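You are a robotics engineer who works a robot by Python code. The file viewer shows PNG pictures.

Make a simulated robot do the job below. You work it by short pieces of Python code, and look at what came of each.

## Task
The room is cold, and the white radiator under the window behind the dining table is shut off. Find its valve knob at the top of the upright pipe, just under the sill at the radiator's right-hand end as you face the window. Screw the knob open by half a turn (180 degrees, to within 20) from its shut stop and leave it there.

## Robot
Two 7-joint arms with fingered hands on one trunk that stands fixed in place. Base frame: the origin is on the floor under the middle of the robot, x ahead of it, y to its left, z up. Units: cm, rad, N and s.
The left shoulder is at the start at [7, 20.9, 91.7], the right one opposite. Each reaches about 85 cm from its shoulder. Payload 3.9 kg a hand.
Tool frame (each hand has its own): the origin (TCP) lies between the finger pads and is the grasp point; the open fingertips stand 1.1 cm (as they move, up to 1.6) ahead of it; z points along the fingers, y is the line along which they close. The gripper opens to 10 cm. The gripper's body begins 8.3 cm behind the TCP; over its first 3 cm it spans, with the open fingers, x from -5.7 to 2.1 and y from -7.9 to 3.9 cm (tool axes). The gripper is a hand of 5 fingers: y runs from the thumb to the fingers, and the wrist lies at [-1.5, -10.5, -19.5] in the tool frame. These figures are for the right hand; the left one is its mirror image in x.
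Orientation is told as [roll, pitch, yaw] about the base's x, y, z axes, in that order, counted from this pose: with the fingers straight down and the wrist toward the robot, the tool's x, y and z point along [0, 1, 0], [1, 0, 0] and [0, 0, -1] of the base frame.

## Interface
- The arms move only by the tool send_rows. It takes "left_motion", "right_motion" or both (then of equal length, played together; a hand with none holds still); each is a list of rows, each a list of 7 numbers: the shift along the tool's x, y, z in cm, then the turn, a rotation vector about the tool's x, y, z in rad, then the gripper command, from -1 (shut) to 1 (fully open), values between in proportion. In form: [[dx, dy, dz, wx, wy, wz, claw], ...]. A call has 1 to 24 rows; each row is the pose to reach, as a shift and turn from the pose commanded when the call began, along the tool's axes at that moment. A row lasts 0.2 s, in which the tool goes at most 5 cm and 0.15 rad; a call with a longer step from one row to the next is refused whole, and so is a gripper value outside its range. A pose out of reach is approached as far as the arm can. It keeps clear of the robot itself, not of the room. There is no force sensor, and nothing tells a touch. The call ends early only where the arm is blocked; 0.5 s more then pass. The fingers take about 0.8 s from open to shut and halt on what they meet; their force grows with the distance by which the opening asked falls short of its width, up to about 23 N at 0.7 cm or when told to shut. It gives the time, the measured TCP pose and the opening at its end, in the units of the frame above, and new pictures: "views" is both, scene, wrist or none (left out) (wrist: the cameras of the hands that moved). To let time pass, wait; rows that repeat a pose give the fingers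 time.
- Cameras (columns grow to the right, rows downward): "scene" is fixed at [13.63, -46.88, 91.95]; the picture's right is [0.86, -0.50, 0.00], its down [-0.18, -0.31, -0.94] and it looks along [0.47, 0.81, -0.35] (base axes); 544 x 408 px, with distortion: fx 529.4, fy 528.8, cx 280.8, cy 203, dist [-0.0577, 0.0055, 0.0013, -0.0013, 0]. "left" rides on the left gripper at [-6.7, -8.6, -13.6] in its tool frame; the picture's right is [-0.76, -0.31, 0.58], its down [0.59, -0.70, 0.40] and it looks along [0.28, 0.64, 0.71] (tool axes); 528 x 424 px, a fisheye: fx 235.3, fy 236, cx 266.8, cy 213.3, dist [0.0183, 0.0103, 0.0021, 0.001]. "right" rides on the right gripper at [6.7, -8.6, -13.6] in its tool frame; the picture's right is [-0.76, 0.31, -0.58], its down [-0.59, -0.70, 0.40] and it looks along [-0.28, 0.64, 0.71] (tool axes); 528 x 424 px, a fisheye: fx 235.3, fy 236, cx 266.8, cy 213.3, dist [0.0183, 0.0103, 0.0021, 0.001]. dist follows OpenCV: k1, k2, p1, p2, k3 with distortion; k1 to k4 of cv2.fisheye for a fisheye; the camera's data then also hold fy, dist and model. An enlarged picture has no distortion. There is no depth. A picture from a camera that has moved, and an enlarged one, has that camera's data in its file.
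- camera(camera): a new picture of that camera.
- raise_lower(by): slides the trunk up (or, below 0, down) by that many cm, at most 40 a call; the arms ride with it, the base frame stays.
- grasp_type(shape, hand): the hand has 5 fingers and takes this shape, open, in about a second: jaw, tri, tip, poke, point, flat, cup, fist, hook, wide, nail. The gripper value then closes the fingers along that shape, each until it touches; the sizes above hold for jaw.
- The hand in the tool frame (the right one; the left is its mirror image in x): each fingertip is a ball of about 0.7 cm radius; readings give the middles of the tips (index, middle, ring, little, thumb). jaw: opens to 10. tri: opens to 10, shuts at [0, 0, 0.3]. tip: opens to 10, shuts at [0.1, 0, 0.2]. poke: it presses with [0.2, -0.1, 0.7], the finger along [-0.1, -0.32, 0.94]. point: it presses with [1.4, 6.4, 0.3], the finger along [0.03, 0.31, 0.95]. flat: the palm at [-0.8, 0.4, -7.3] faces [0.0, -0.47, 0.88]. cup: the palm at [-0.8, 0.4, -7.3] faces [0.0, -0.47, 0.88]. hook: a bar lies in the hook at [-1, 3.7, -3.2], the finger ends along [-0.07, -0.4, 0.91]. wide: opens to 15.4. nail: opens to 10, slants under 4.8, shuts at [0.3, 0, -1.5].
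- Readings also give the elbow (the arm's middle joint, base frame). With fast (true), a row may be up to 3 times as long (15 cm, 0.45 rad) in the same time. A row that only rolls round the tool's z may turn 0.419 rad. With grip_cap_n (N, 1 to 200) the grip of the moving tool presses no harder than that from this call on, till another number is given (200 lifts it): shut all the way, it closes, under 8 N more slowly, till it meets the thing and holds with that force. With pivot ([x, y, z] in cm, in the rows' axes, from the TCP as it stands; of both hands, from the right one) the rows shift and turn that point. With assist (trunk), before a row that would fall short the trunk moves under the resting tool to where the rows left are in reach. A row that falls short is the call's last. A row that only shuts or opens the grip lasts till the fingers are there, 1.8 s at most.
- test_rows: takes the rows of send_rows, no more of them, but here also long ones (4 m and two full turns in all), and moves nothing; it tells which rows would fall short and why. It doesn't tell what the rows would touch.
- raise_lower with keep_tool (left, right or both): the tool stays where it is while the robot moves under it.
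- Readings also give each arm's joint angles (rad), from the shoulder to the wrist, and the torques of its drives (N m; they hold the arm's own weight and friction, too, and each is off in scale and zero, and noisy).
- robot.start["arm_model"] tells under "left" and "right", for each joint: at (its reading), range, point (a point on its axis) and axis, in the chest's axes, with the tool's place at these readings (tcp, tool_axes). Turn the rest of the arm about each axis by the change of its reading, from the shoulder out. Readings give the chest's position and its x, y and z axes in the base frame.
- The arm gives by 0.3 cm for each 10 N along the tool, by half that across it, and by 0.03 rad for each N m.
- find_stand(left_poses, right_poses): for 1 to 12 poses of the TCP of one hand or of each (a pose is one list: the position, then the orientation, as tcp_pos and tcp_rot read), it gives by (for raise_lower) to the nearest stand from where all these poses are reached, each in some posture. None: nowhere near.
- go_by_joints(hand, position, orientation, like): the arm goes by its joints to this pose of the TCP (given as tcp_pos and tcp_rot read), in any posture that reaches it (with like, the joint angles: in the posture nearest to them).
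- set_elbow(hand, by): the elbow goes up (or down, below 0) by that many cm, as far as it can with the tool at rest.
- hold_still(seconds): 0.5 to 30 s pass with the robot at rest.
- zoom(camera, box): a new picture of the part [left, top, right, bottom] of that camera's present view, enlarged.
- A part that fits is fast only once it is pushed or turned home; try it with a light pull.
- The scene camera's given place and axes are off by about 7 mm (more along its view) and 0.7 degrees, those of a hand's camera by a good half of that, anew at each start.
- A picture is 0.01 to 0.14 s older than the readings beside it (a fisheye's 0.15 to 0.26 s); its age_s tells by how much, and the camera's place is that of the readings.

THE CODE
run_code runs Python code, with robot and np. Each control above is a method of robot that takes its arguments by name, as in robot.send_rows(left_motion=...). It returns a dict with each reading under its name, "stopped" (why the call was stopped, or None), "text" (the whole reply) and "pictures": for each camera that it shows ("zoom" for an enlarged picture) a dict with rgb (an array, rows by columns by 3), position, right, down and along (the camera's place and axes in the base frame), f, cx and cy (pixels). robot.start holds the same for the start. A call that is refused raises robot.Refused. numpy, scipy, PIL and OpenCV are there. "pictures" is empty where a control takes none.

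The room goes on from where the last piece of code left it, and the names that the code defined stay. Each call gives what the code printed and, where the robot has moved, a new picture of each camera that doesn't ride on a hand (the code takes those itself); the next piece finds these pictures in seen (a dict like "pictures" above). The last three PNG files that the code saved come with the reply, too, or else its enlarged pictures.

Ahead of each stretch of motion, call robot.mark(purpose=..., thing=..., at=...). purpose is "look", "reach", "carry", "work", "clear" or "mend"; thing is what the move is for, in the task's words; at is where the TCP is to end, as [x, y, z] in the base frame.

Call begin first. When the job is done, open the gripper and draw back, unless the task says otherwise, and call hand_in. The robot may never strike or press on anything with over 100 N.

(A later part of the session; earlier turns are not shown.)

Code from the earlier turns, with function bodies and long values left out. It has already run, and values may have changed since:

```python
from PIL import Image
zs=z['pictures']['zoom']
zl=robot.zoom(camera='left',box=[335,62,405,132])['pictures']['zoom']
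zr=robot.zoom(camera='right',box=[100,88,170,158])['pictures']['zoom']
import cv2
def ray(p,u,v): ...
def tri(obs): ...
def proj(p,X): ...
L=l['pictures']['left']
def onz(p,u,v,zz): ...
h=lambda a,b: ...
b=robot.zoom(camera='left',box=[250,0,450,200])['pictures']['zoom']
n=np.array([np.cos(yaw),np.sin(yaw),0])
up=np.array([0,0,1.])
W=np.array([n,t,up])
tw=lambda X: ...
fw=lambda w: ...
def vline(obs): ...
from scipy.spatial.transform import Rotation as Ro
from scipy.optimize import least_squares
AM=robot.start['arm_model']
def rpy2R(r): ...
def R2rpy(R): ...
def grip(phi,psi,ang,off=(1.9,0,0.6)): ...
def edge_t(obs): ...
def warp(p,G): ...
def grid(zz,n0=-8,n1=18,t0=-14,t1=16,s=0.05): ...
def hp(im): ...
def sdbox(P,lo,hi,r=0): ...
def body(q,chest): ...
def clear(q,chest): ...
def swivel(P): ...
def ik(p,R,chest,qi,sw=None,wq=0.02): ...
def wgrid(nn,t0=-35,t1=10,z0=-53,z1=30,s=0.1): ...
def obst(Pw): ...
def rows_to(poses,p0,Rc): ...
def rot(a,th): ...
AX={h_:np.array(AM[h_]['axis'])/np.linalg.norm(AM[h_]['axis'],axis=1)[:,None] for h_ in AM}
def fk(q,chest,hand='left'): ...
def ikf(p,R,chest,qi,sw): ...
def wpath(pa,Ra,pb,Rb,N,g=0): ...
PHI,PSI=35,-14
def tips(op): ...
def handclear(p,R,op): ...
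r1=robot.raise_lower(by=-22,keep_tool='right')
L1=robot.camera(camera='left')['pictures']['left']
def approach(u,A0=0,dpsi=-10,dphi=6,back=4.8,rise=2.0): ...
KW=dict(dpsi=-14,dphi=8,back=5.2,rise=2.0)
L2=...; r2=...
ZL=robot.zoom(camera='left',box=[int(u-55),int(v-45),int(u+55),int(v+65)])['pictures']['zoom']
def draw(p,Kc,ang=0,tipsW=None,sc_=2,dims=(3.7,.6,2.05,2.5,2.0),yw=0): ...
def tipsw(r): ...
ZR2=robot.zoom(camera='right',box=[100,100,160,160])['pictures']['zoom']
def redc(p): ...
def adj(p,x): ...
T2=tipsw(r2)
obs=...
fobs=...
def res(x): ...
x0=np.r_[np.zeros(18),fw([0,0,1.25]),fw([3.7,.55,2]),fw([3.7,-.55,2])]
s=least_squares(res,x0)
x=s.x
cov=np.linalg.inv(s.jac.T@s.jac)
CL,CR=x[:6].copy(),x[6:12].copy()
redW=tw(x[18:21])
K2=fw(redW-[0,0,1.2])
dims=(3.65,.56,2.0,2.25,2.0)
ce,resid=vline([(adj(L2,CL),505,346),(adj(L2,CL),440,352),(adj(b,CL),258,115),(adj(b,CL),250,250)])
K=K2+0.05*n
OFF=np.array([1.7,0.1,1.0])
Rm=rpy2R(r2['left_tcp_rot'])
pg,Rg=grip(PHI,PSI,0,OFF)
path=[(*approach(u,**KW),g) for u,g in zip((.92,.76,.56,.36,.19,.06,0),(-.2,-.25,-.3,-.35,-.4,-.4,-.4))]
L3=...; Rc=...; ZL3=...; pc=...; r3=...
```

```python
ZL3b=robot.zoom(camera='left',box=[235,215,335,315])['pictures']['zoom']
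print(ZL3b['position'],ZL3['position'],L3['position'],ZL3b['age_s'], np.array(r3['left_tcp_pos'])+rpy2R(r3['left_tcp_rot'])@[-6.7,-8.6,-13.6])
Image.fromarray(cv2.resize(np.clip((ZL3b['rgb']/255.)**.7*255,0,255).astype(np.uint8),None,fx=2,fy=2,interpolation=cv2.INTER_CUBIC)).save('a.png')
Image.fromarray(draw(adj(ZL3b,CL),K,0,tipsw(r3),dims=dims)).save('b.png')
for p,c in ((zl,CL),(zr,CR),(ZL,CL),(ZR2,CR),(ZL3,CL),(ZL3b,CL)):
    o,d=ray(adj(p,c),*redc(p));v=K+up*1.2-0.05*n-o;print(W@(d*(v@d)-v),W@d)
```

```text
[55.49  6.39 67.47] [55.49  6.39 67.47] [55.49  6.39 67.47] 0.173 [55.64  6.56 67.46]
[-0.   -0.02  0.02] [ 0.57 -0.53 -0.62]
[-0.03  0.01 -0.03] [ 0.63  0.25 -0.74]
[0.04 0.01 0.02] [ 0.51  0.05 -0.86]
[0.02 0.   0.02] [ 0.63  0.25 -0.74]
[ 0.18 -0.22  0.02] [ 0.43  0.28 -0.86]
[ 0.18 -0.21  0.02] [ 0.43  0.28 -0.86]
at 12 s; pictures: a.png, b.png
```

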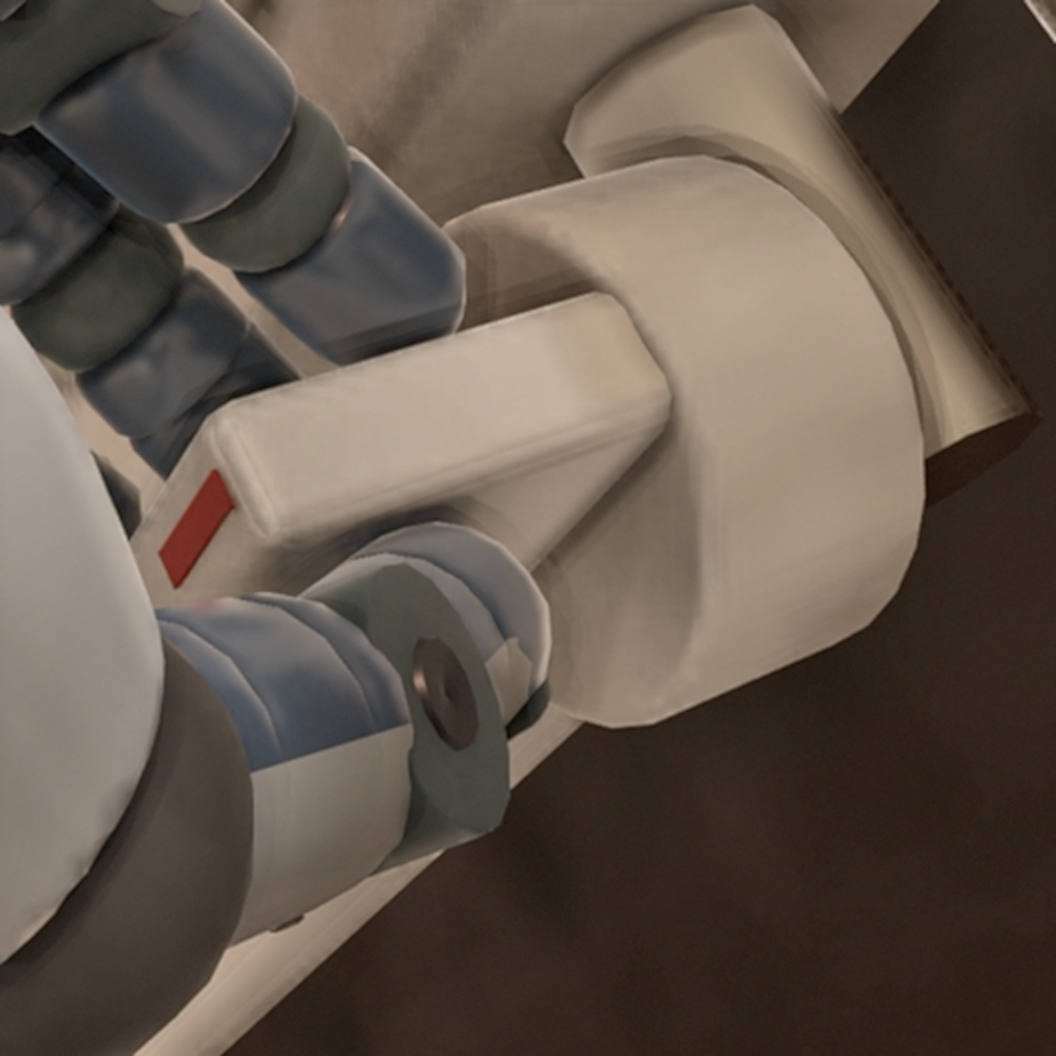

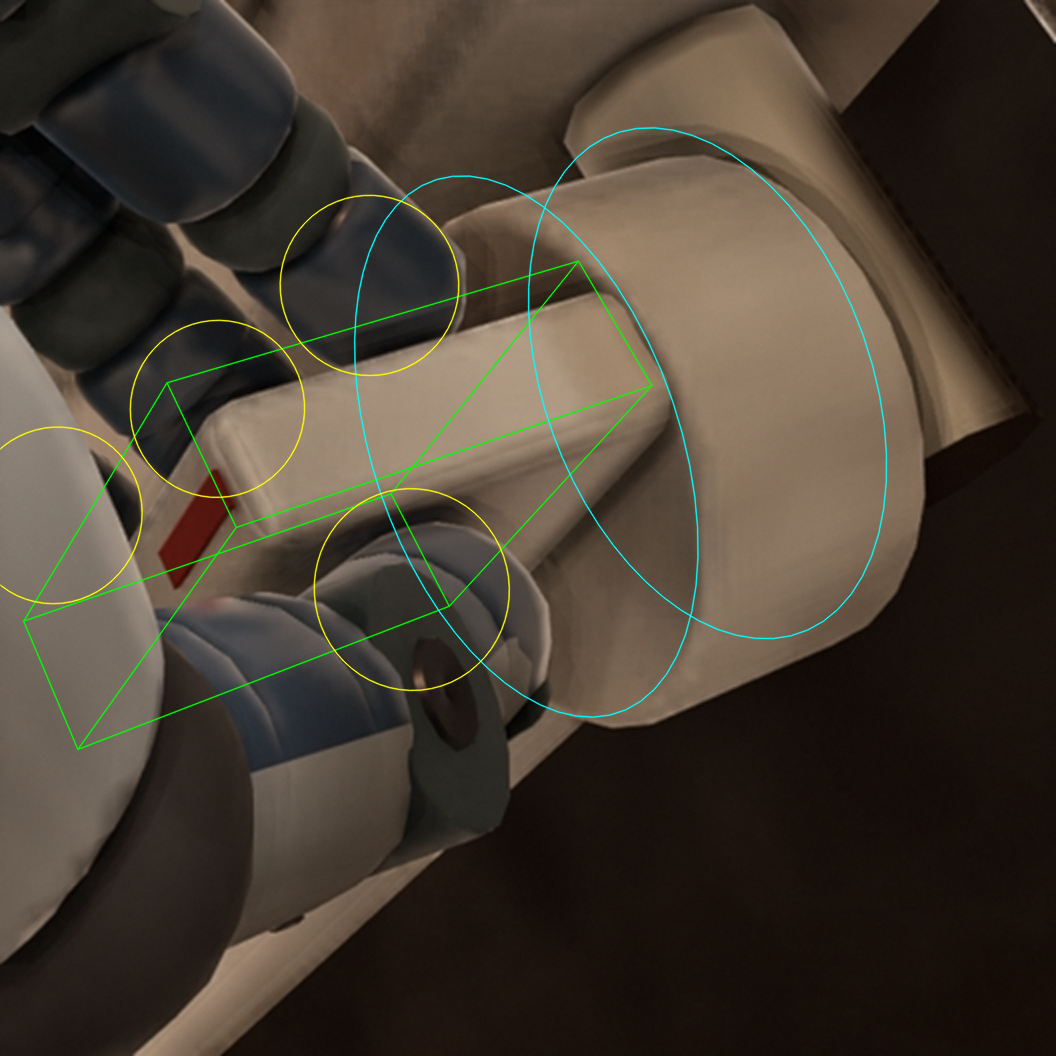

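```python
views={0:(robot.start,zl),2:(r2,ZL),3:(r3,ZL3b)}
mp=[];mR=[]
for rr,p in [(robot.start,L),(r1,L1),(r2,L2),(r3,L3)]:
    R=rpy2R(rr['left_tcp_rot']);mp.append(R.T@(p['position']-np.array(rr['left_tcp_pos'])));mR.append(R.T@np.array([p['right'],p['down'],p['along']]).T)
print(np.array(mp));mRm=Ro.from_matrix(mR).mean();print((Ro.from_matrix(mR)*mRm.inv()).as_rotvec()*57.3)
mRm=mRm.as_matrix();mp0=np.array([-6.7,-8.6,-13.6])
def campose(p,P,R,m):
    o=dict(p);o['position']=P+R@(mp0+m[:3]);B=R@Ro.from_rotvec(m[3:]).as_matrix()@mRm;o['right'],o['down'],o['along']=B.T;return o
lobs={0:[(0,redc(zl)),(1,(182,252)),(2,(205,222))],2:[(0,redc(ZL)),(1,(339,117)),(2,(370,157))],3:[(0,redc(ZL3b)),(1,h(607,290)),(2,h(674,405))]}
ftips={2:[(0,h(175,303),.06),(1,h(38,404),.08),(4,h(340,868),.06)],3:[(0,h(374,286),.08),(4,h(448,622),.15)]}
def res(x):
    m=x[:6];CRr=x[6:12];CS=x[12:18];P=x[18:27].reshape(3,3);r=[];TP={}
    def e(p,X,uv,s):
        o,d=ray(p,*uv);v=X-o;return list((v-d*(v@d))/s)
    for j,(k,(rr,p)) in enumerate(views.items()):
        d=x[27+6*j:33+6*j];Pp=np.array(rr['left_tcp_pos'])+d[:3];R=Ro.from_rotvec(d[3:]).as_matrix()@rpy2R(rr['left_tcp_rot']);TP[k]=(Pp,R)
        r+=list(d[:3]/.08)+list(d[3:]/.003)
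        c0=campose(p,Pp,R,np.zeros(6));r+=list((c0['position']-p['position'])/.1)
        r+=list(Ro.from_matrix(np.array([c0['right'],c0['down'],c0['along']]).T@np.array([p['right'],p['down'],p['along']])).as_rotvec()/.003)
        c=campose(p,Pp,R,m)
        for i,uv in lobs[k]: r+=e(c,P[i],uv,.03 if i==0 else .08)
        for i,uv,s in ftips.get(k,[]): r+=e(c,Pp+R@rr['left_fingertips'][i],uv,s)
    d2=x[45:48]
    for c,p,i,uv in obs:
        if c=='R': r+=e(adj(p,CRr+(np.r_[d2,0,0,0] if p is zr else 0)),P[i],uv,.03 if i==0 else .08)
        if c=='S': r+=e(adj(p,CS),P[i],uv,.03 if i==0 else .08)
    for i,uv,s in [(0,h(263,478),.1),(4,h(574,713),.1),(2,h(135,686),.15)]: r+=e(adj(ZR2,CRr),TP[2][0]+TP[2][1]@r2['left_fingertips'][i],uv,s)
    r+=list(d2/.18)+list(m[:3]/.25)+list(m[3:]/.004)+list(CRr[:3]/.28)+list(CRr[3:]/.005)+list(CS[:3]/.6)+list(CS[3:]/.009)
    return r
x0=np.r_[np.zeros(18),fw([0,0,1.25]),fw([3.7,.55,2]),fw([3.7,-.55,2]),np.zeros(21)]
s=least_squares(res,x0);x=s.x;print(s.cost,x[:6]*[1,1,1,57.3,57.3,57.3]);Pk=x[18:27].reshape(3,3);print((Pk-K)@W.T)
print(np.sqrt(np.diag(np.linalg.inv(s.jac.T@s.jac)))[18:21]);print(x[27:45].reshape(3,6)*[1,1,1,57.3,57.3,57.3])
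ML=x[:6].copy();P3=np.array(r3['left_tcp_pos'])+x[39:42];Rr3=Ro.from_rotvec(x[42:45]).as_matrix()@rpy2R(r3['left_tcp_rot'])
K3=Pk[0]-1.2*up+0.05*n;print('K3-K',W@(K3-K),'tcp rel knob',W@(P3-K3))
Image.fromarray(draw(campose(ZL3b,P3,Rr3,ML),K3,0,P3+np.array(r3['left_fingertips'])@Rr3.T,dims=dims)).save('b.png')
```

```text
[[ -6.67  -8.73 -13.76]
 [ -6.78  -8.79 -13.57]
 [ -6.39  -8.6  -13.68]
 [ -6.59  -8.73 -13.74]]
[[ 0.02 -0.01  0.03]
 [ 0.03 -0.01 -0.06]
 [-0.05 -0.02  0.14]
 [-0.01  0.05 -0.12]]
17.88456934025946 [0.02 0.17 0.1  0.13 0.1  0.2 ]
[[ 0.11 -0.02  0.96]
 [ 3.78  0.49  1.74]
 [ 3.84 -0.53  1.74]]
[0.09 0.08 0.15]
[[-0.07 -0.01  0.04 -0.    0.05 -0.07]
 [-0.04 -0.05 -0.05  0.09 -0.1  -0.04]
 [-0.08 -0.03  0.02 -0.01 -0.01  0.05]]
K3-K [ 0.16 -0.02 -0.24] tcp rel knob [1.37 0.23 1.23]
at 12 s; pictures: b.png
```

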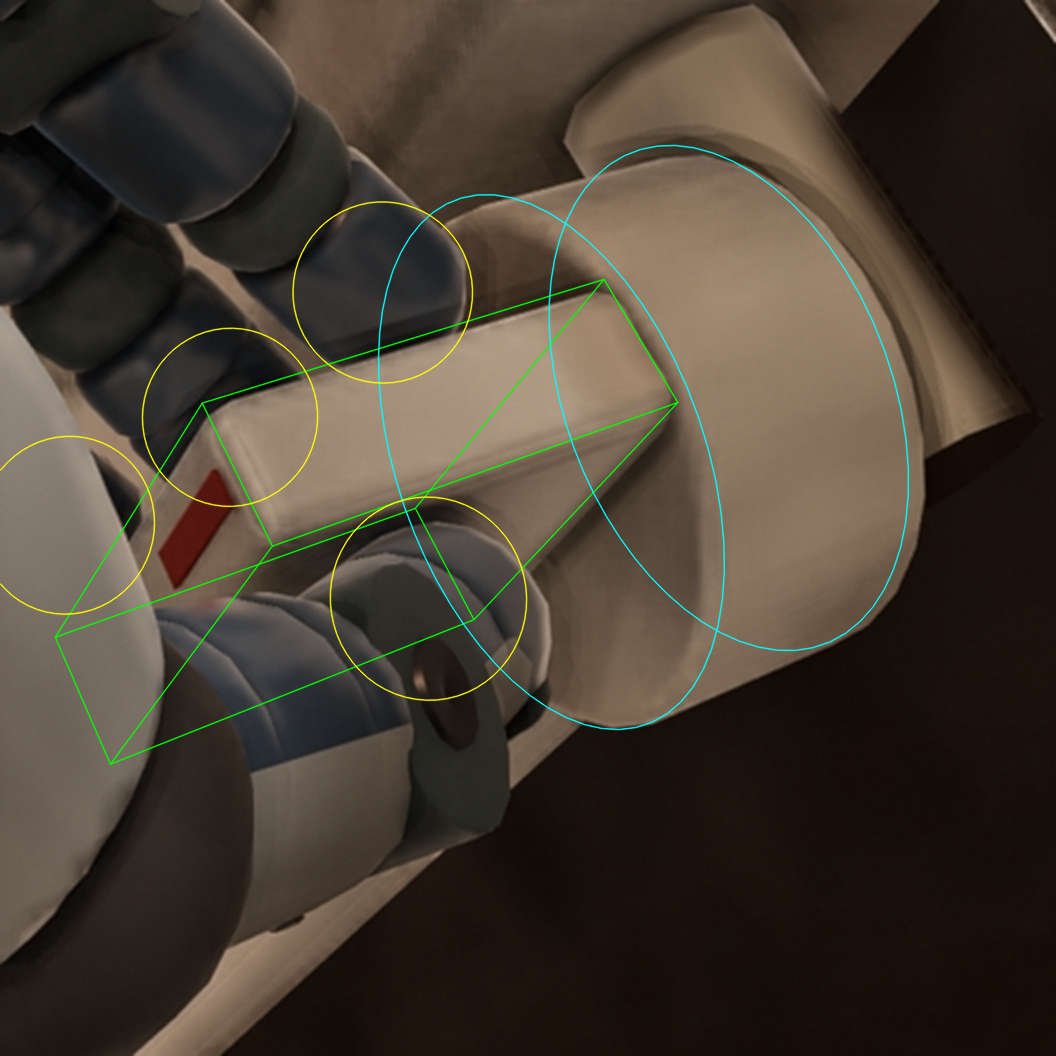

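```python
K=K3; OFF=np.array([1.45,0.16,1.2])
pc,Rc=grip(PHI,PSI,0,OFF)
tr=robot.test_rows(left_motion=rows_to([(*grip(PHI,PSI,a,OFF),-1) for a in range(10,196,8)],pc,Rc));print(tr['text'].split('\n')[0])
path=[(*grip(PHI,PSI,a,OFF),-1) for a in (2.5,7,13.5,21,28.5,35.5,40)]
robot.mark(purpose='work',thing='radiator valve knob',at=[float(v) for v in grip(PHI,PSI,180,OFF)[0]])
r4=robot.send_rows(left_motion=rows_to(path,pc,Rc),views='none');print(r4['text'])
pc,Rc=path[-1][:2]
def look(rr,ang,box=[235,215,335,315]):
    Z=robot.zoom(camera='left',box=box)['pictures']['zoom']
    P=np.array(rr['left_tcp_pos']);R=rpy2R(rr['left_tcp_rot'])
    print('cmd-meas',W@(pc-P),W@Ro.from_matrix(Rc@R.T).as_rotvec()*57.3,'clear',clear(np.array(rr['left_joint angles']),np.array(rr['chest position'])))
    Image.fromarray(draw(campose(Z,P,R,ML),K,ang,tipsw(rr),dims=dims)).save('b.png')
    A=robot.camera(camera='left')['pictures']['left'];B=robot.camera(camera='right')['pictures']['right']
    Image.fromarray(np.hstack([A['rgb'],B['rgb']])).save('a.png')
    return Z
Z4=look(r4,40);print(redc(ZL3b),redc(Z4))
```

```text
every row is in reach
t: 13.7
left_tcp_pos: [61.16, 15.58, 53.3]
left_tcp_rot: [-1.152, 0.788, 1.72]
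left_gripper_width: 0.04
left_shape: jaw
left_fingertips: [[-0.49, -0.15, -0.13], [1.04, 1.19, 0.44], [2.65, 1.8, 0.03], [4.24, 0.91, -1.25], [0.71, -2.26, 0.48]]
left_joint angles: [2.279, 0.499, 0.668, 2.03, 0.646, 1.304, 0.675]
left_joint torques: [6.31, -1.72, 2.84, 0.48, 0.89, -1.15, 0.34]
left_elbow: [28.39, 33.08, 84.94]
right_tcp_pos: [47.75, -13.8, 74.33]
right_tcp_rot: [0.002, -0.003, 0.203]
right_gripper_width: 10.0
right_shape: jaw
right_fingertips: [[0.63, 5.54, -0.04], [-1.04, 5.68, 0.44], [-2.73, 5.67, 0.07], [-4.3, 5.37, -2.13], [-0.03, -5.88, 0.28]]
right_joint angles: [2.913, 0.831, 0.785, 1.988, 1.641, 1.306, -2.798]
right_joint torques: [10.08, -3.82, 7.15, -6.92, -0.37, -0.64, 0.04]
right_elbow: [13.7, -40.75, 89.63]
left joints allow a turn about the tool's z of: [1.396, -2.618]
trunk travel left (down, up): [-33.8, 50.2]
chest position: [-0.25, 0.03, 69.61]
chest axes: [[1.0, 0.0001, 0.0015], [-0.0001, 1.0, 0.0002], [-0.0015, -0.0002, 1.0]]
cmd-meas [-0.05 -0.21 -0.46] [-1.79  0.06 -0.44] clear {'arm': 8.0, 'cur': 10.0, 'sill': 5.2, 'rad': 9.9, 'table': 14.8}
[ 97.42 262.84] [ 92.92 308.68]
at 14 s; pictures: scene, b.png, a.png
```

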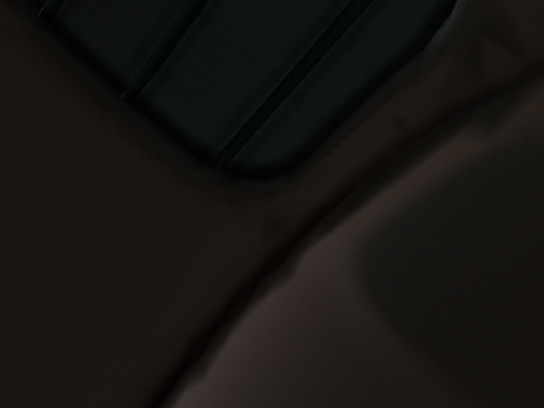

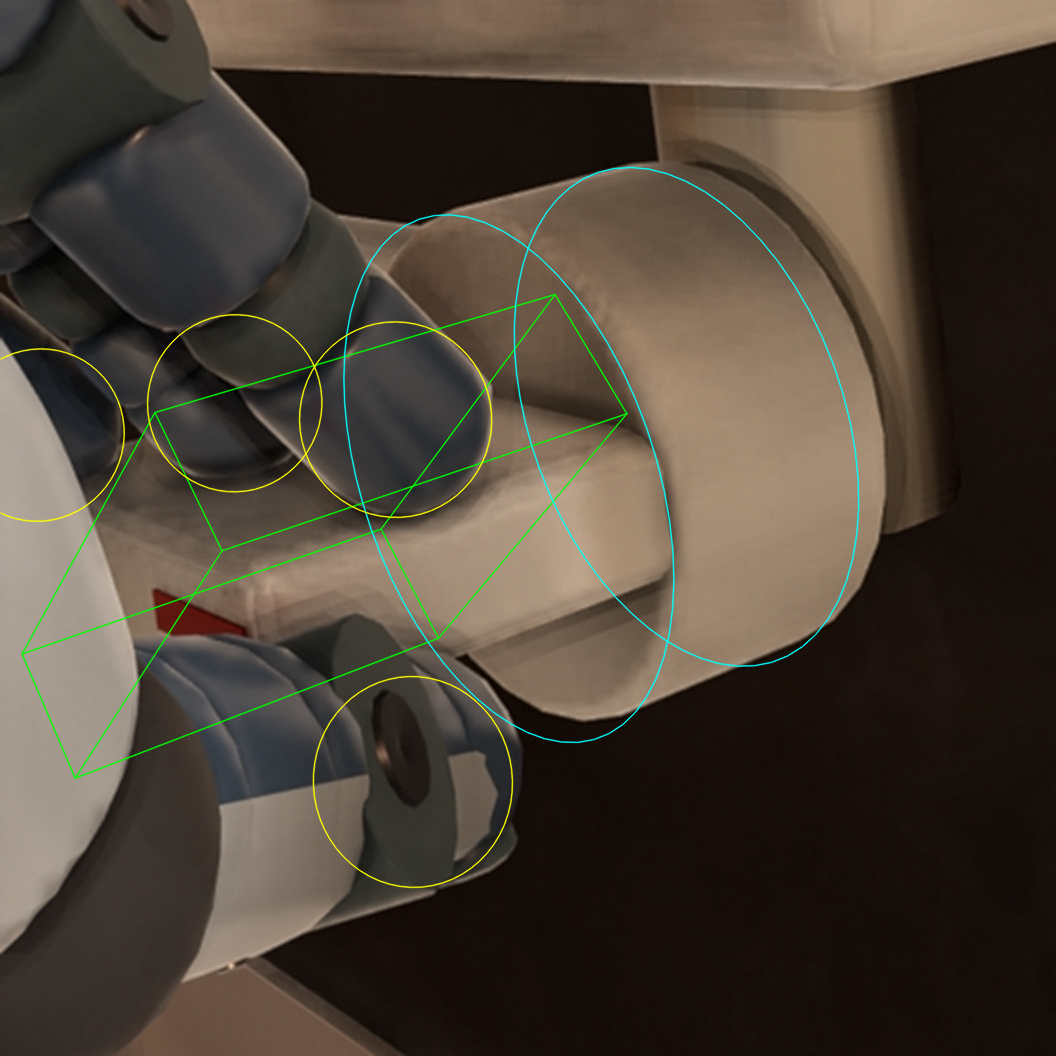

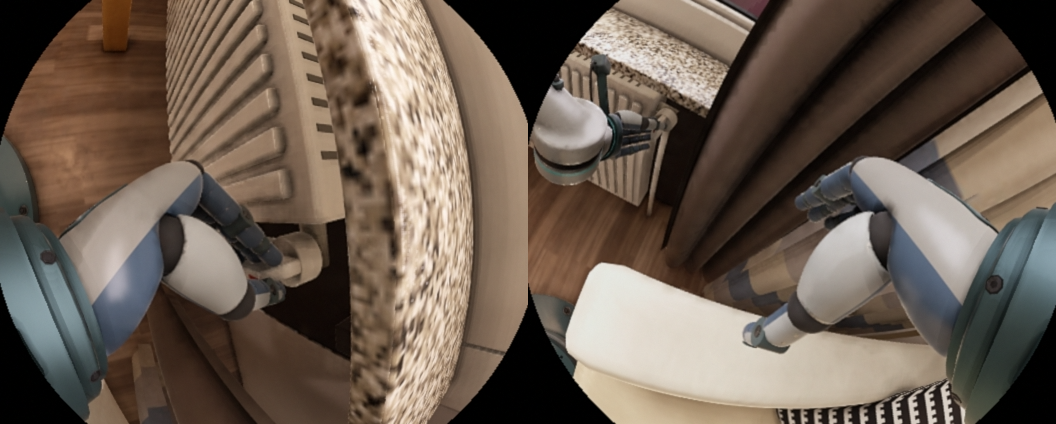

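```python
P4=np.array(r4['left_tcp_pos']);R4=rpy2R(r4['left_tcp_rot'])
Image.fromarray(draw(campose(Z4,P4,R4,ML),K,0,tipsw(r4),dims=dims)).save('a.png')
ZR4=robot.zoom(camera='right',box=[100,95,160,155])['pictures']['zoom']
Image.fromarray(draw(adj(ZR4,x[6:12]),K,0,tipsw(r4),dims=dims)).save('b.png')
print(tw(tipsw(r4)))
# gravity fit from the free readings, then the outside wrench
def jac(q,chest):
    m=AM['left'];R=np.eye(3);A=[]
    p,_,P=fk(q,chest)
    for i in range(7):
        A.append(R@AX['left'][i]);R=R@rot(AX['left'][i],q[i]-m['at'][i])
    return np.array(A),P,p
def grav(q,chest):
    A,P,p=jac(q,chest);C=[(P[1]*.4+P[3]*.6,3),(P[3]*.55+P[5]*.45,5),(P[5]*.6+p*.4,7)]
    return np.array([[A[i]@np.cross((c-P[i])/100,[0,0,9.81]) if i<k else 0 for c,k in C] for i in range(7)])
free=[robot.start,r1,r2]
Gm=np.vstack([grav(np.array(rr['left_joint angles']),np.array(rr['chest position'])) for rr in free]);y=np.hstack([rr['left_joint torques'] for rr in free])
ms=np.linalg.lstsq(Gm,y,rcond=None)[0];print(ms,(y-Gm@ms).reshape(-1,7))
def wrench(rr):
    q=np.array(rr['left_joint angles']);c=np.array(rr['chest position']);A,P,p=jac(q,c)
    d=np.array(rr['left_joint torques'])-grav(q,c)@ms
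    J=np.c_[np.cross(A,(K+1.5*n-P)/100),A];w=1/np.array([.8,.8,.5,.5,.15,.15,.08])
    f=np.linalg.lstsq(J*w[:,None],d*w,rcond=None)[0];sd=np.sqrt(np.diag(np.linalg.inv((J*w[:,None]).T@(J*w[:,None]))))
    print('extra',d,'force on knob',W@f[:3],'torque',W@f[3:],'sd',sd)
wrench(r3);wrench(r4)
```

```text
[[ 1.64  1.32  1.73]
 [ 1.49  1.15 -0.37]
 [ 0.36  0.96 -1.72]
 [-1.74  0.22 -1.74]
 [ 1.04 -1.04  2.28]]
[2.77 0.35 1.68] [[ 0.03 -1.23 -0.53  0.06  0.06  0.01 -0.11]
 [-0.24 -0.58 -0.46 -0.08  0.09  0.04 -0.14]
 [ 0.17  0.06 -1.11  0.02  0.04 -0.04 -0.31]]
extra [-0.03  0.86 -1.01  0.14  0.31  0.24 -0.26] force on knob [0.96 2.5  0.98] torque [ 0.03  0.56 -0.15] sd [2.5  2.14 1.95 0.5  0.3  0.59]
extra [-5.32 -1.31 -2.31  3.6   1.8  -1.26  0.24] force on knob [ -1.16   0.03 -11.14] torque [-1.3   0.54 -0.71] sd [2.4  2.53 1.96 0.43 0.4  0.57]
at 14 s; pictures: a.png, b.png
```

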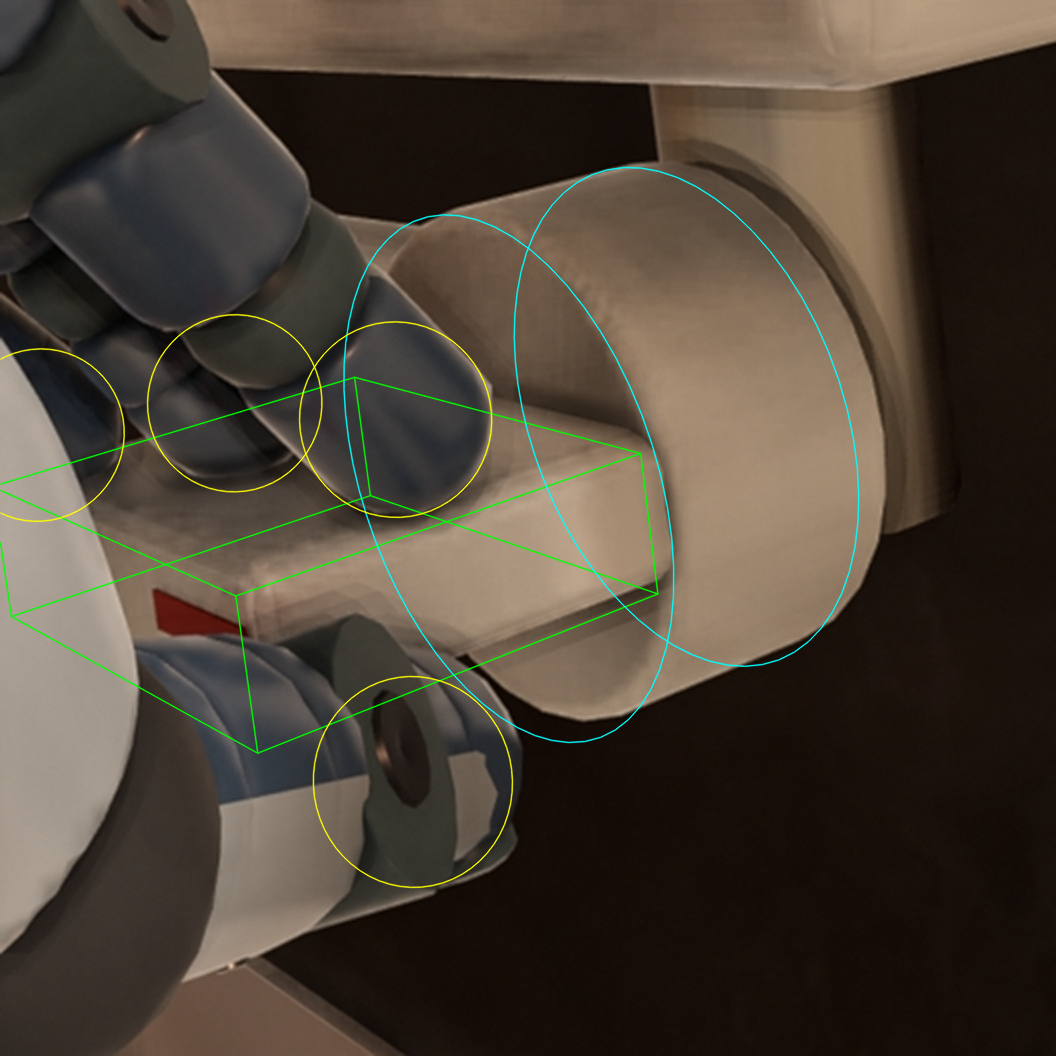

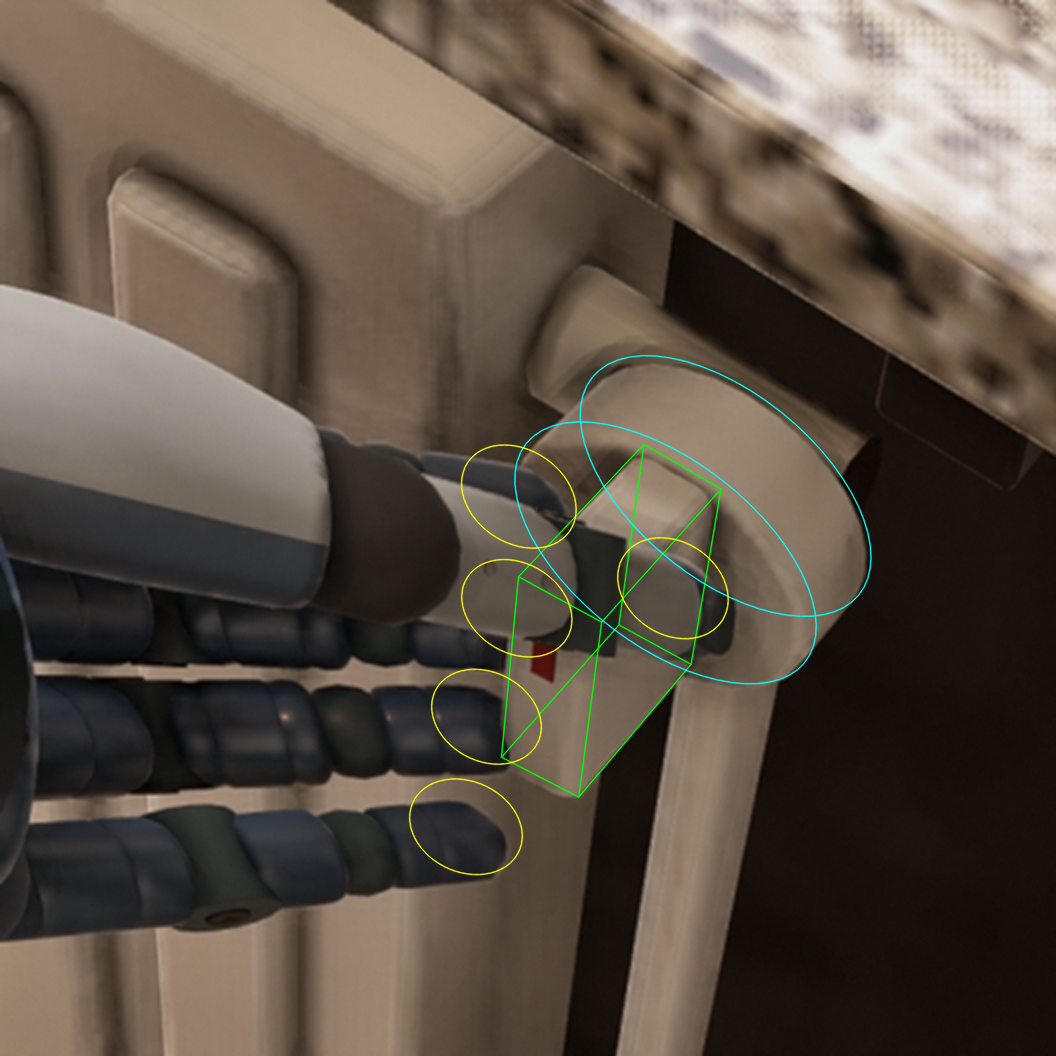

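```python
def gp(ang,off,phi=None,psi=None): return grip(PHI if phi is None else phi,PSI if psi is None else psi,ang,off)
path=[(pc,Rc,-0.15)]+[(*gp(40,OFF+np.array([-4.6,0,-0.3])*u),-0.15) for u in (.2,.55,.87,1)]
q=np.array(r4['left_joint angles']);ch=np.array(r2['chest position'])
q,e=ikf(*path[-1][:2],ch,q,swivel(fk(q,ch)[2]));print(clear(q,ch),handclear(*path[-1][:2],10))
robot.mark(purpose='mend',thing='radiator valve knob',at=[float(v) for v in path[-1][0]])
r5=robot.send_rows(left_motion=rows_to(path,pc,Rc),views='none');print(r5['text'])
pc,Rc=path[-1][:2]
Z5=look(r5,0,box=[250,180,360,290])
ZR5=robot.zoom(camera='right',box=[100,95,160,155])['pictures']['zoom']
Image.fromarray(draw(adj(ZR5,x[6:12]),K,0,tipsw(r5),dims=dims)).save('c.png')
```

```text
{'arm': 5.6, 'cur': 12.6, 'sill': 9.1, 'rad': 14.2, 'table': 15.6} {'sill': 5.5, 'rad': 3.4, 'bar': 3.8, 'disc': 5.2}
t: 16.2
left_tcp_pos: [57.15, 13.21, 52.55]
left_tcp_rot: [-1.165, 0.82, 1.699]
left_gripper_width: 4.5
left_shape: jaw
left_fingertips: [[-0.62, 2.87, 0.46], [1.05, 2.95, 0.29], [2.68, 2.84, 0.01], [4.23, 3.03, -1.24], [0.06, -3.05, 0.32]]
left_joint angles: [2.295, 0.48, 0.688, 2.161, 0.585, 1.379, 0.796]
left_joint torques: [11.16, 0.0, 3.53, -2.33, -0.82, 0.1, -0.13]
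left_elbow: [28.19, 32.61, 85.26]
right_tcp_pos: [48.0, -13.74, 74.15]
right_tcp_rot: [0.0, -0.001, 0.203]
right_gripper_width: 10.0
right_shape: jaw
right_fingertips: [[0.63, 5.54, -0.04], [-1.04, 5.68, 0.44], [-2.73, 5.67, 0.07], [-4.3, 5.37, -2.13], [-0.03, -5.88, 0.28]]
right_joint angles: [2.913, 0.831, 0.785, 1.988, 1.641, 1.307, -2.8]
right_joint torques: [10.26, -3.05, 7.08, -6.66, -0.43, -0.68, 0.06]
right_elbow: [13.7, -40.75, 89.63]
left joints allow a turn about the tool's z of: [1.047, -2.094]
trunk travel left (down, up): [-33.8, 50.2]
chest position: [-0.05, -0.09, 69.74]
chest axes: [[1.0, 0.0, 0.0], [0.0, 1.0, -0.0001], [0.0, 0.0001, 1.0]]
cmd-meas [-0.02  0.09  0.06] [0.11 0.03 0.23] clear {'arm': 5.5, 'cur': 12.5, 'sill': 9.1, 'rad': 14.2, 'table': 15.7}
at 16 s; pictures: scene, b.png, a.png, c.png
```

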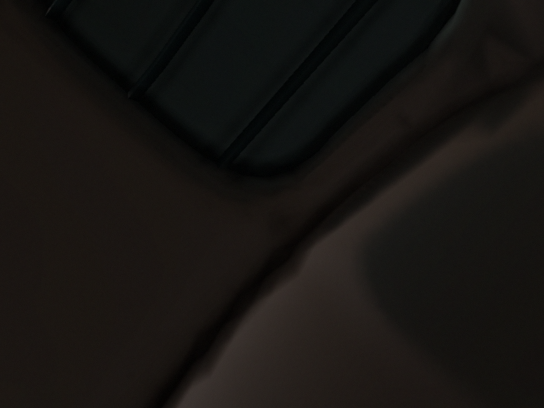

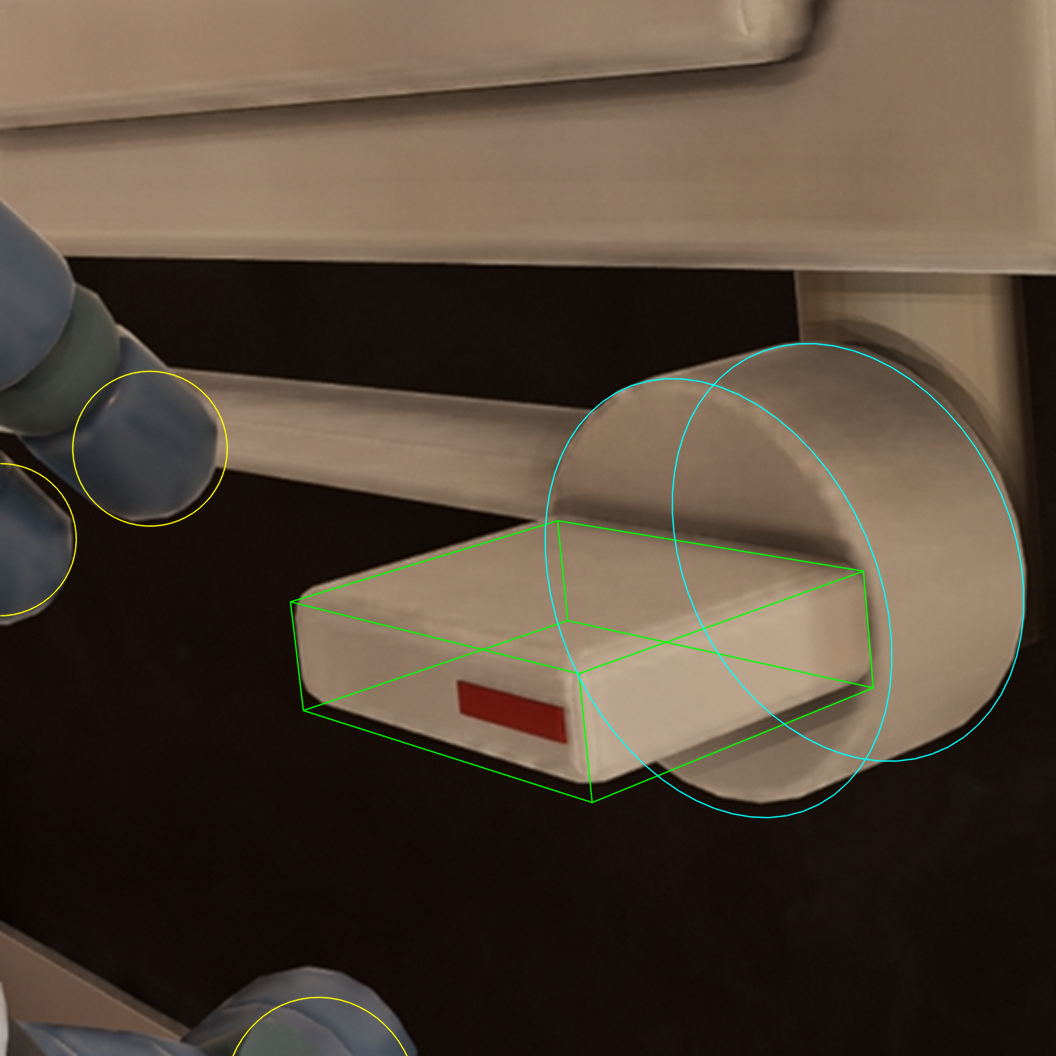

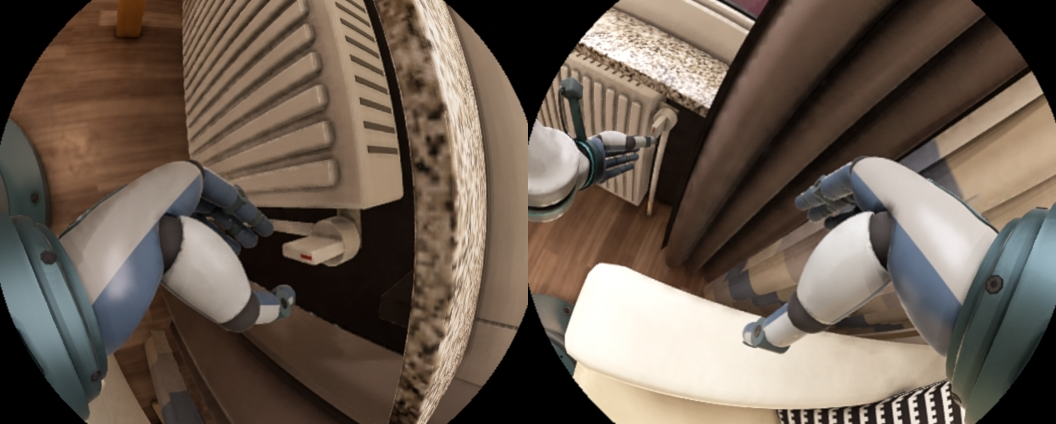

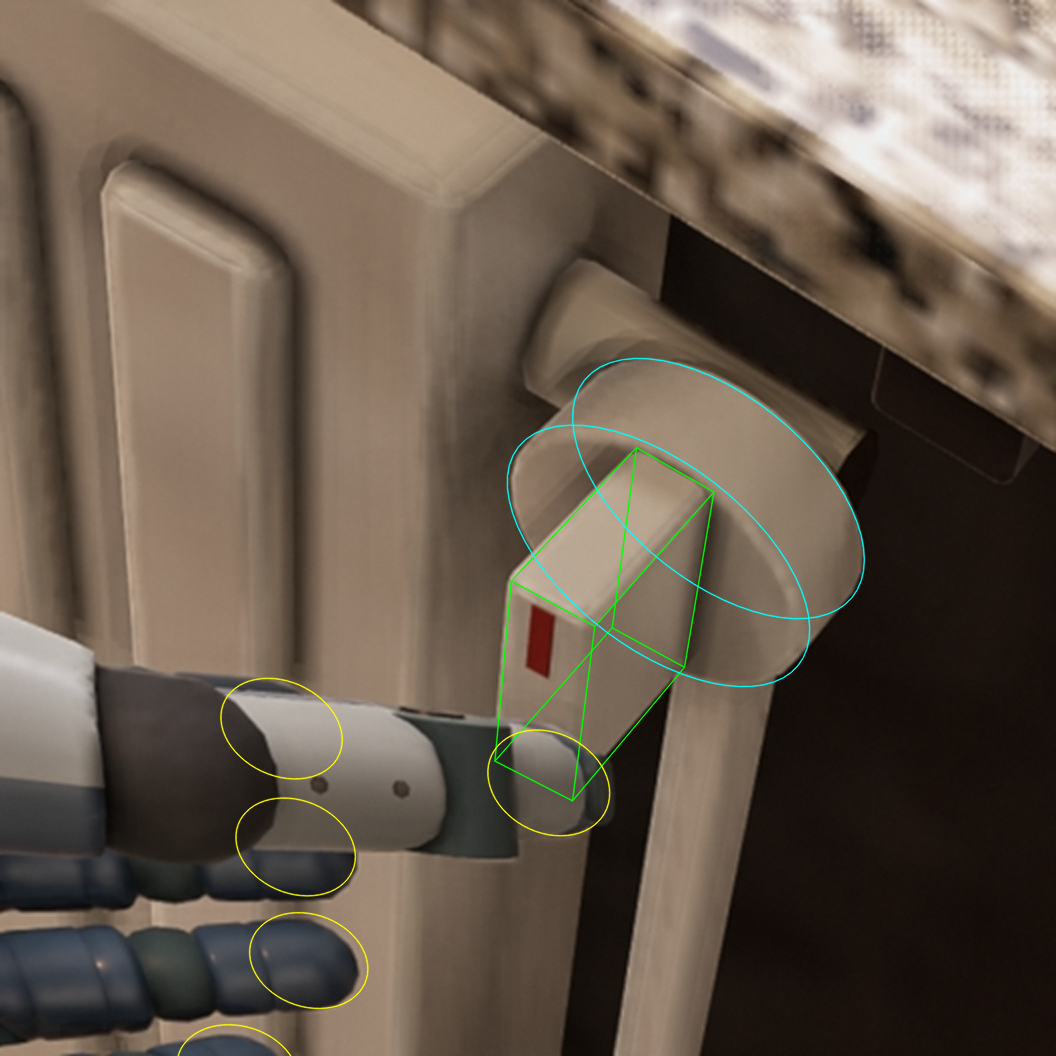

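```python
OFFC=np.array([1.7,0.1,0.0])
offs=OFF+np.array([-4.6,0,-0.3]);offb=np.array([-2.8,0.1,0.0])
N=19
v=np.minimum(np.minimum(np.arange(1,N+1),np.arange(N,0,-1))/3,1);S=np.cumsum(v)/v.sum()
path=[(*gp(40+138*s,offs+(offb-offs)*s),1-1.25*min(1,s*1.6)) for s in S]
rest=[(*gp(180,OFFC),-.4)]+[(*gp(a,OFFC),-1) for a in (165,150,130,110,90,70,50,30,15,0,-6)]
tr=robot.test_rows(left_motion=rows_to(path[1::2]+path[-1:]+rest,pc,Rc));print(tr['text'].split('\n')[0])
q=np.array(r5['left_joint angles'])
for p,R,g in path[2::3]+rest[:1]:
    q,e=ikf(p,R,ch,q,50);print(q,clear(q,ch),handclear(p,R,10 if g>-.3 else 3))
if 'every row is in reach' in tr['text']:
    robot.mark(purpose='mend',thing='radiator valve knob',at=[float(v) for v in path[-1][0]])
    r6=robot.grasp_type(shape='tip',hand='left');print(r6['left_fingertips'],r6['left_tcp_pos'],r6['left_tcp_rot'])
```

```text
every row is in reach
[2.27 0.6  0.64 2.24 0.36 1.25 1.12] {'arm': 8.0, 'cur': 13.9, 'sill': 8.7, 'rad': 14.1, 'table': 12.0} {'sill': 4.9, 'rad': 3.4, 'bar': 3.4, 'disc': 5.1}
[ 2.24  0.67  0.52  2.28 -0.11  1.14  1.73] {'arm': 11.3, 'cur': 15.4, 'sill': 8.9, 'rad': 12.4, 'table': 9.6} {'sill': 4.6, 'rad': 3.7, 'bar': 3.1, 'disc': 5.4}
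[ 2.1   0.69  0.47  2.24 -0.64  1.28  2.24] {'arm': 12.1, 'cur': 15.9, 'sill': 11.7, 'rad': 12.2, 'table': 8.9} {'sill': 5.1, 'rad': 5.1, 'bar': 3.1, 'disc': 5.3}
[ 1.9   0.64  0.5   2.13 -1.07  1.6   2.56] {'arm': 11.6, 'cur': 15.3, 'sill': 11.3, 'rad': 12.1, 'table': 10.8} {'sill': 6.3, 'rad': 5.5, 'bar': 3.3, 'disc': 4.9}
[ 1.73  0.52  0.56  1.97 -1.37  2.01  2.72] {'arm': 10.2, 'cur': 13.8, 'sill': 10.6, 'rad': 12.1, 'table': 14.5} {'sill': 8.1, 'rad': 5.5, 'bar': 4.0, 'disc': 5.0}
[ 1.63  0.39  0.6   1.81 -1.61  2.43  2.75] {'arm': 7.2, 'cur': 12.0, 'sill': 10.1, 'rad': 12.0, 'table': 18.5} {'sill': 7.2, 'rad': 5.4, 'bar': 4.4, 'disc': 5.2}
[ 1.59  0.4   0.64  1.65 -1.52  2.3   2.97] {'arm': 8.7, 'cur': 8.8, 'sill': 9.5, 'rad': 7.5, 'table': 18.2} {'sill': 6.2, 'rad': 0.2, 'bar': 0.7, 'disc': 0.1}
[[-0.12, 5.47, 0.02], [0.99, -1.02, -2.67], [2.39, -1.52, -3.35], [3.53, -1.37, -4.17], [-0.02, -5.81, 0.3]] [57.17, 13.24, 52.54] [-1.163, 0.82, 1.699]
at 17 s; pictures: scene
```

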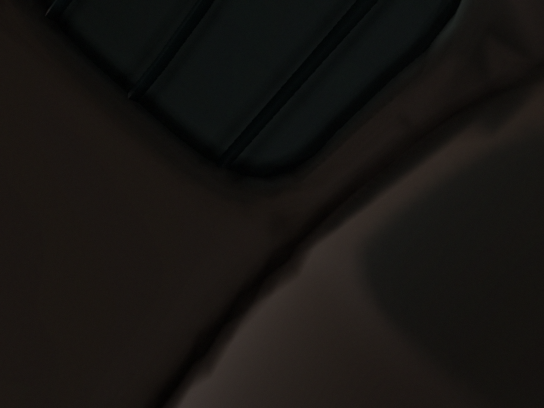

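```python
r7=robot.send_rows(left_motion=rows_to(path,pc,Rc),views='none');print(r7['text'])
pc,Rc=path[-1][:2]
Z7=look(r7,0,box=[225,190,345,310])
ZR7=robot.zoom(camera='right',box=[85,95,165,175])['pictures']['zoom']
Image.fromarray(draw(adj(ZR7,x[6:12]),K,0,tipsw(r7),dims=dims)).save('c.png')
```

```text
t: 21.3
left_tcp_pos: [57.91, 12.86, 51.98]
left_tcp_rot: [2.178, -0.101, -0.946]
left_gripper_width: 3.92
left_shape: tip
left_fingertips: [[-0.06, 2.41, 0.3], [0.88, -1.06, -3.16], [2.43, -1.63, -4.12], [3.38, -1.59, -4.82], [-0.05, -2.75, 0.36]]
left_joint angles: [1.239, 0.667, 1.093, 1.787, -1.747, 1.993, 2.824]
left_joint torques: [10.9, 1.12, 4.58, 2.22, -0.99, 0.15, -0.08]
left_elbow: [29.21, 36.81, 60.52]
right_tcp_pos: [48.0, -13.75, 74.15]
right_tcp_rot: [0.0, -0.001, 0.203]
right_gripper_width: 10.0
right_shape: jaw
right_fingertips: [[0.63, 5.54, -0.04], [-1.04, 5.68, 0.44], [-2.73, 5.67, 0.07], [-4.3, 5.37, -2.13], [-0.03, -5.88, 0.28]]
right_joint angles: [2.913, 0.831, 0.785, 1.988, 1.641, 1.307, -2.8]
right_joint torques: [9.75, -3.04, 7.04, -6.71, -0.39, -0.71, 0.07]
right_elbow: [13.7, -40.75, 89.63]
left joints allow a turn about the tool's z of: [2.793, -0.175]
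trunk travel left (down, up): [-33.8, 50.2]
chest position: [-0.05, -0.09, 69.74]
chest axes: [[1.0, 0.0, 0.0], [0.0, 1.0, 0.0], [0.0, 0.0, 1.0]]
cmd-meas [-0.21 -0.08  0.04] [-0.26  0.15  0.18] clear {'arm': 6.8, 'cur': 11.7, 'sill': 11.5, 'rad': 11.9, 'table': 10.7}
at 21 s; pictures: scene, b.png, a.png, c.png
```

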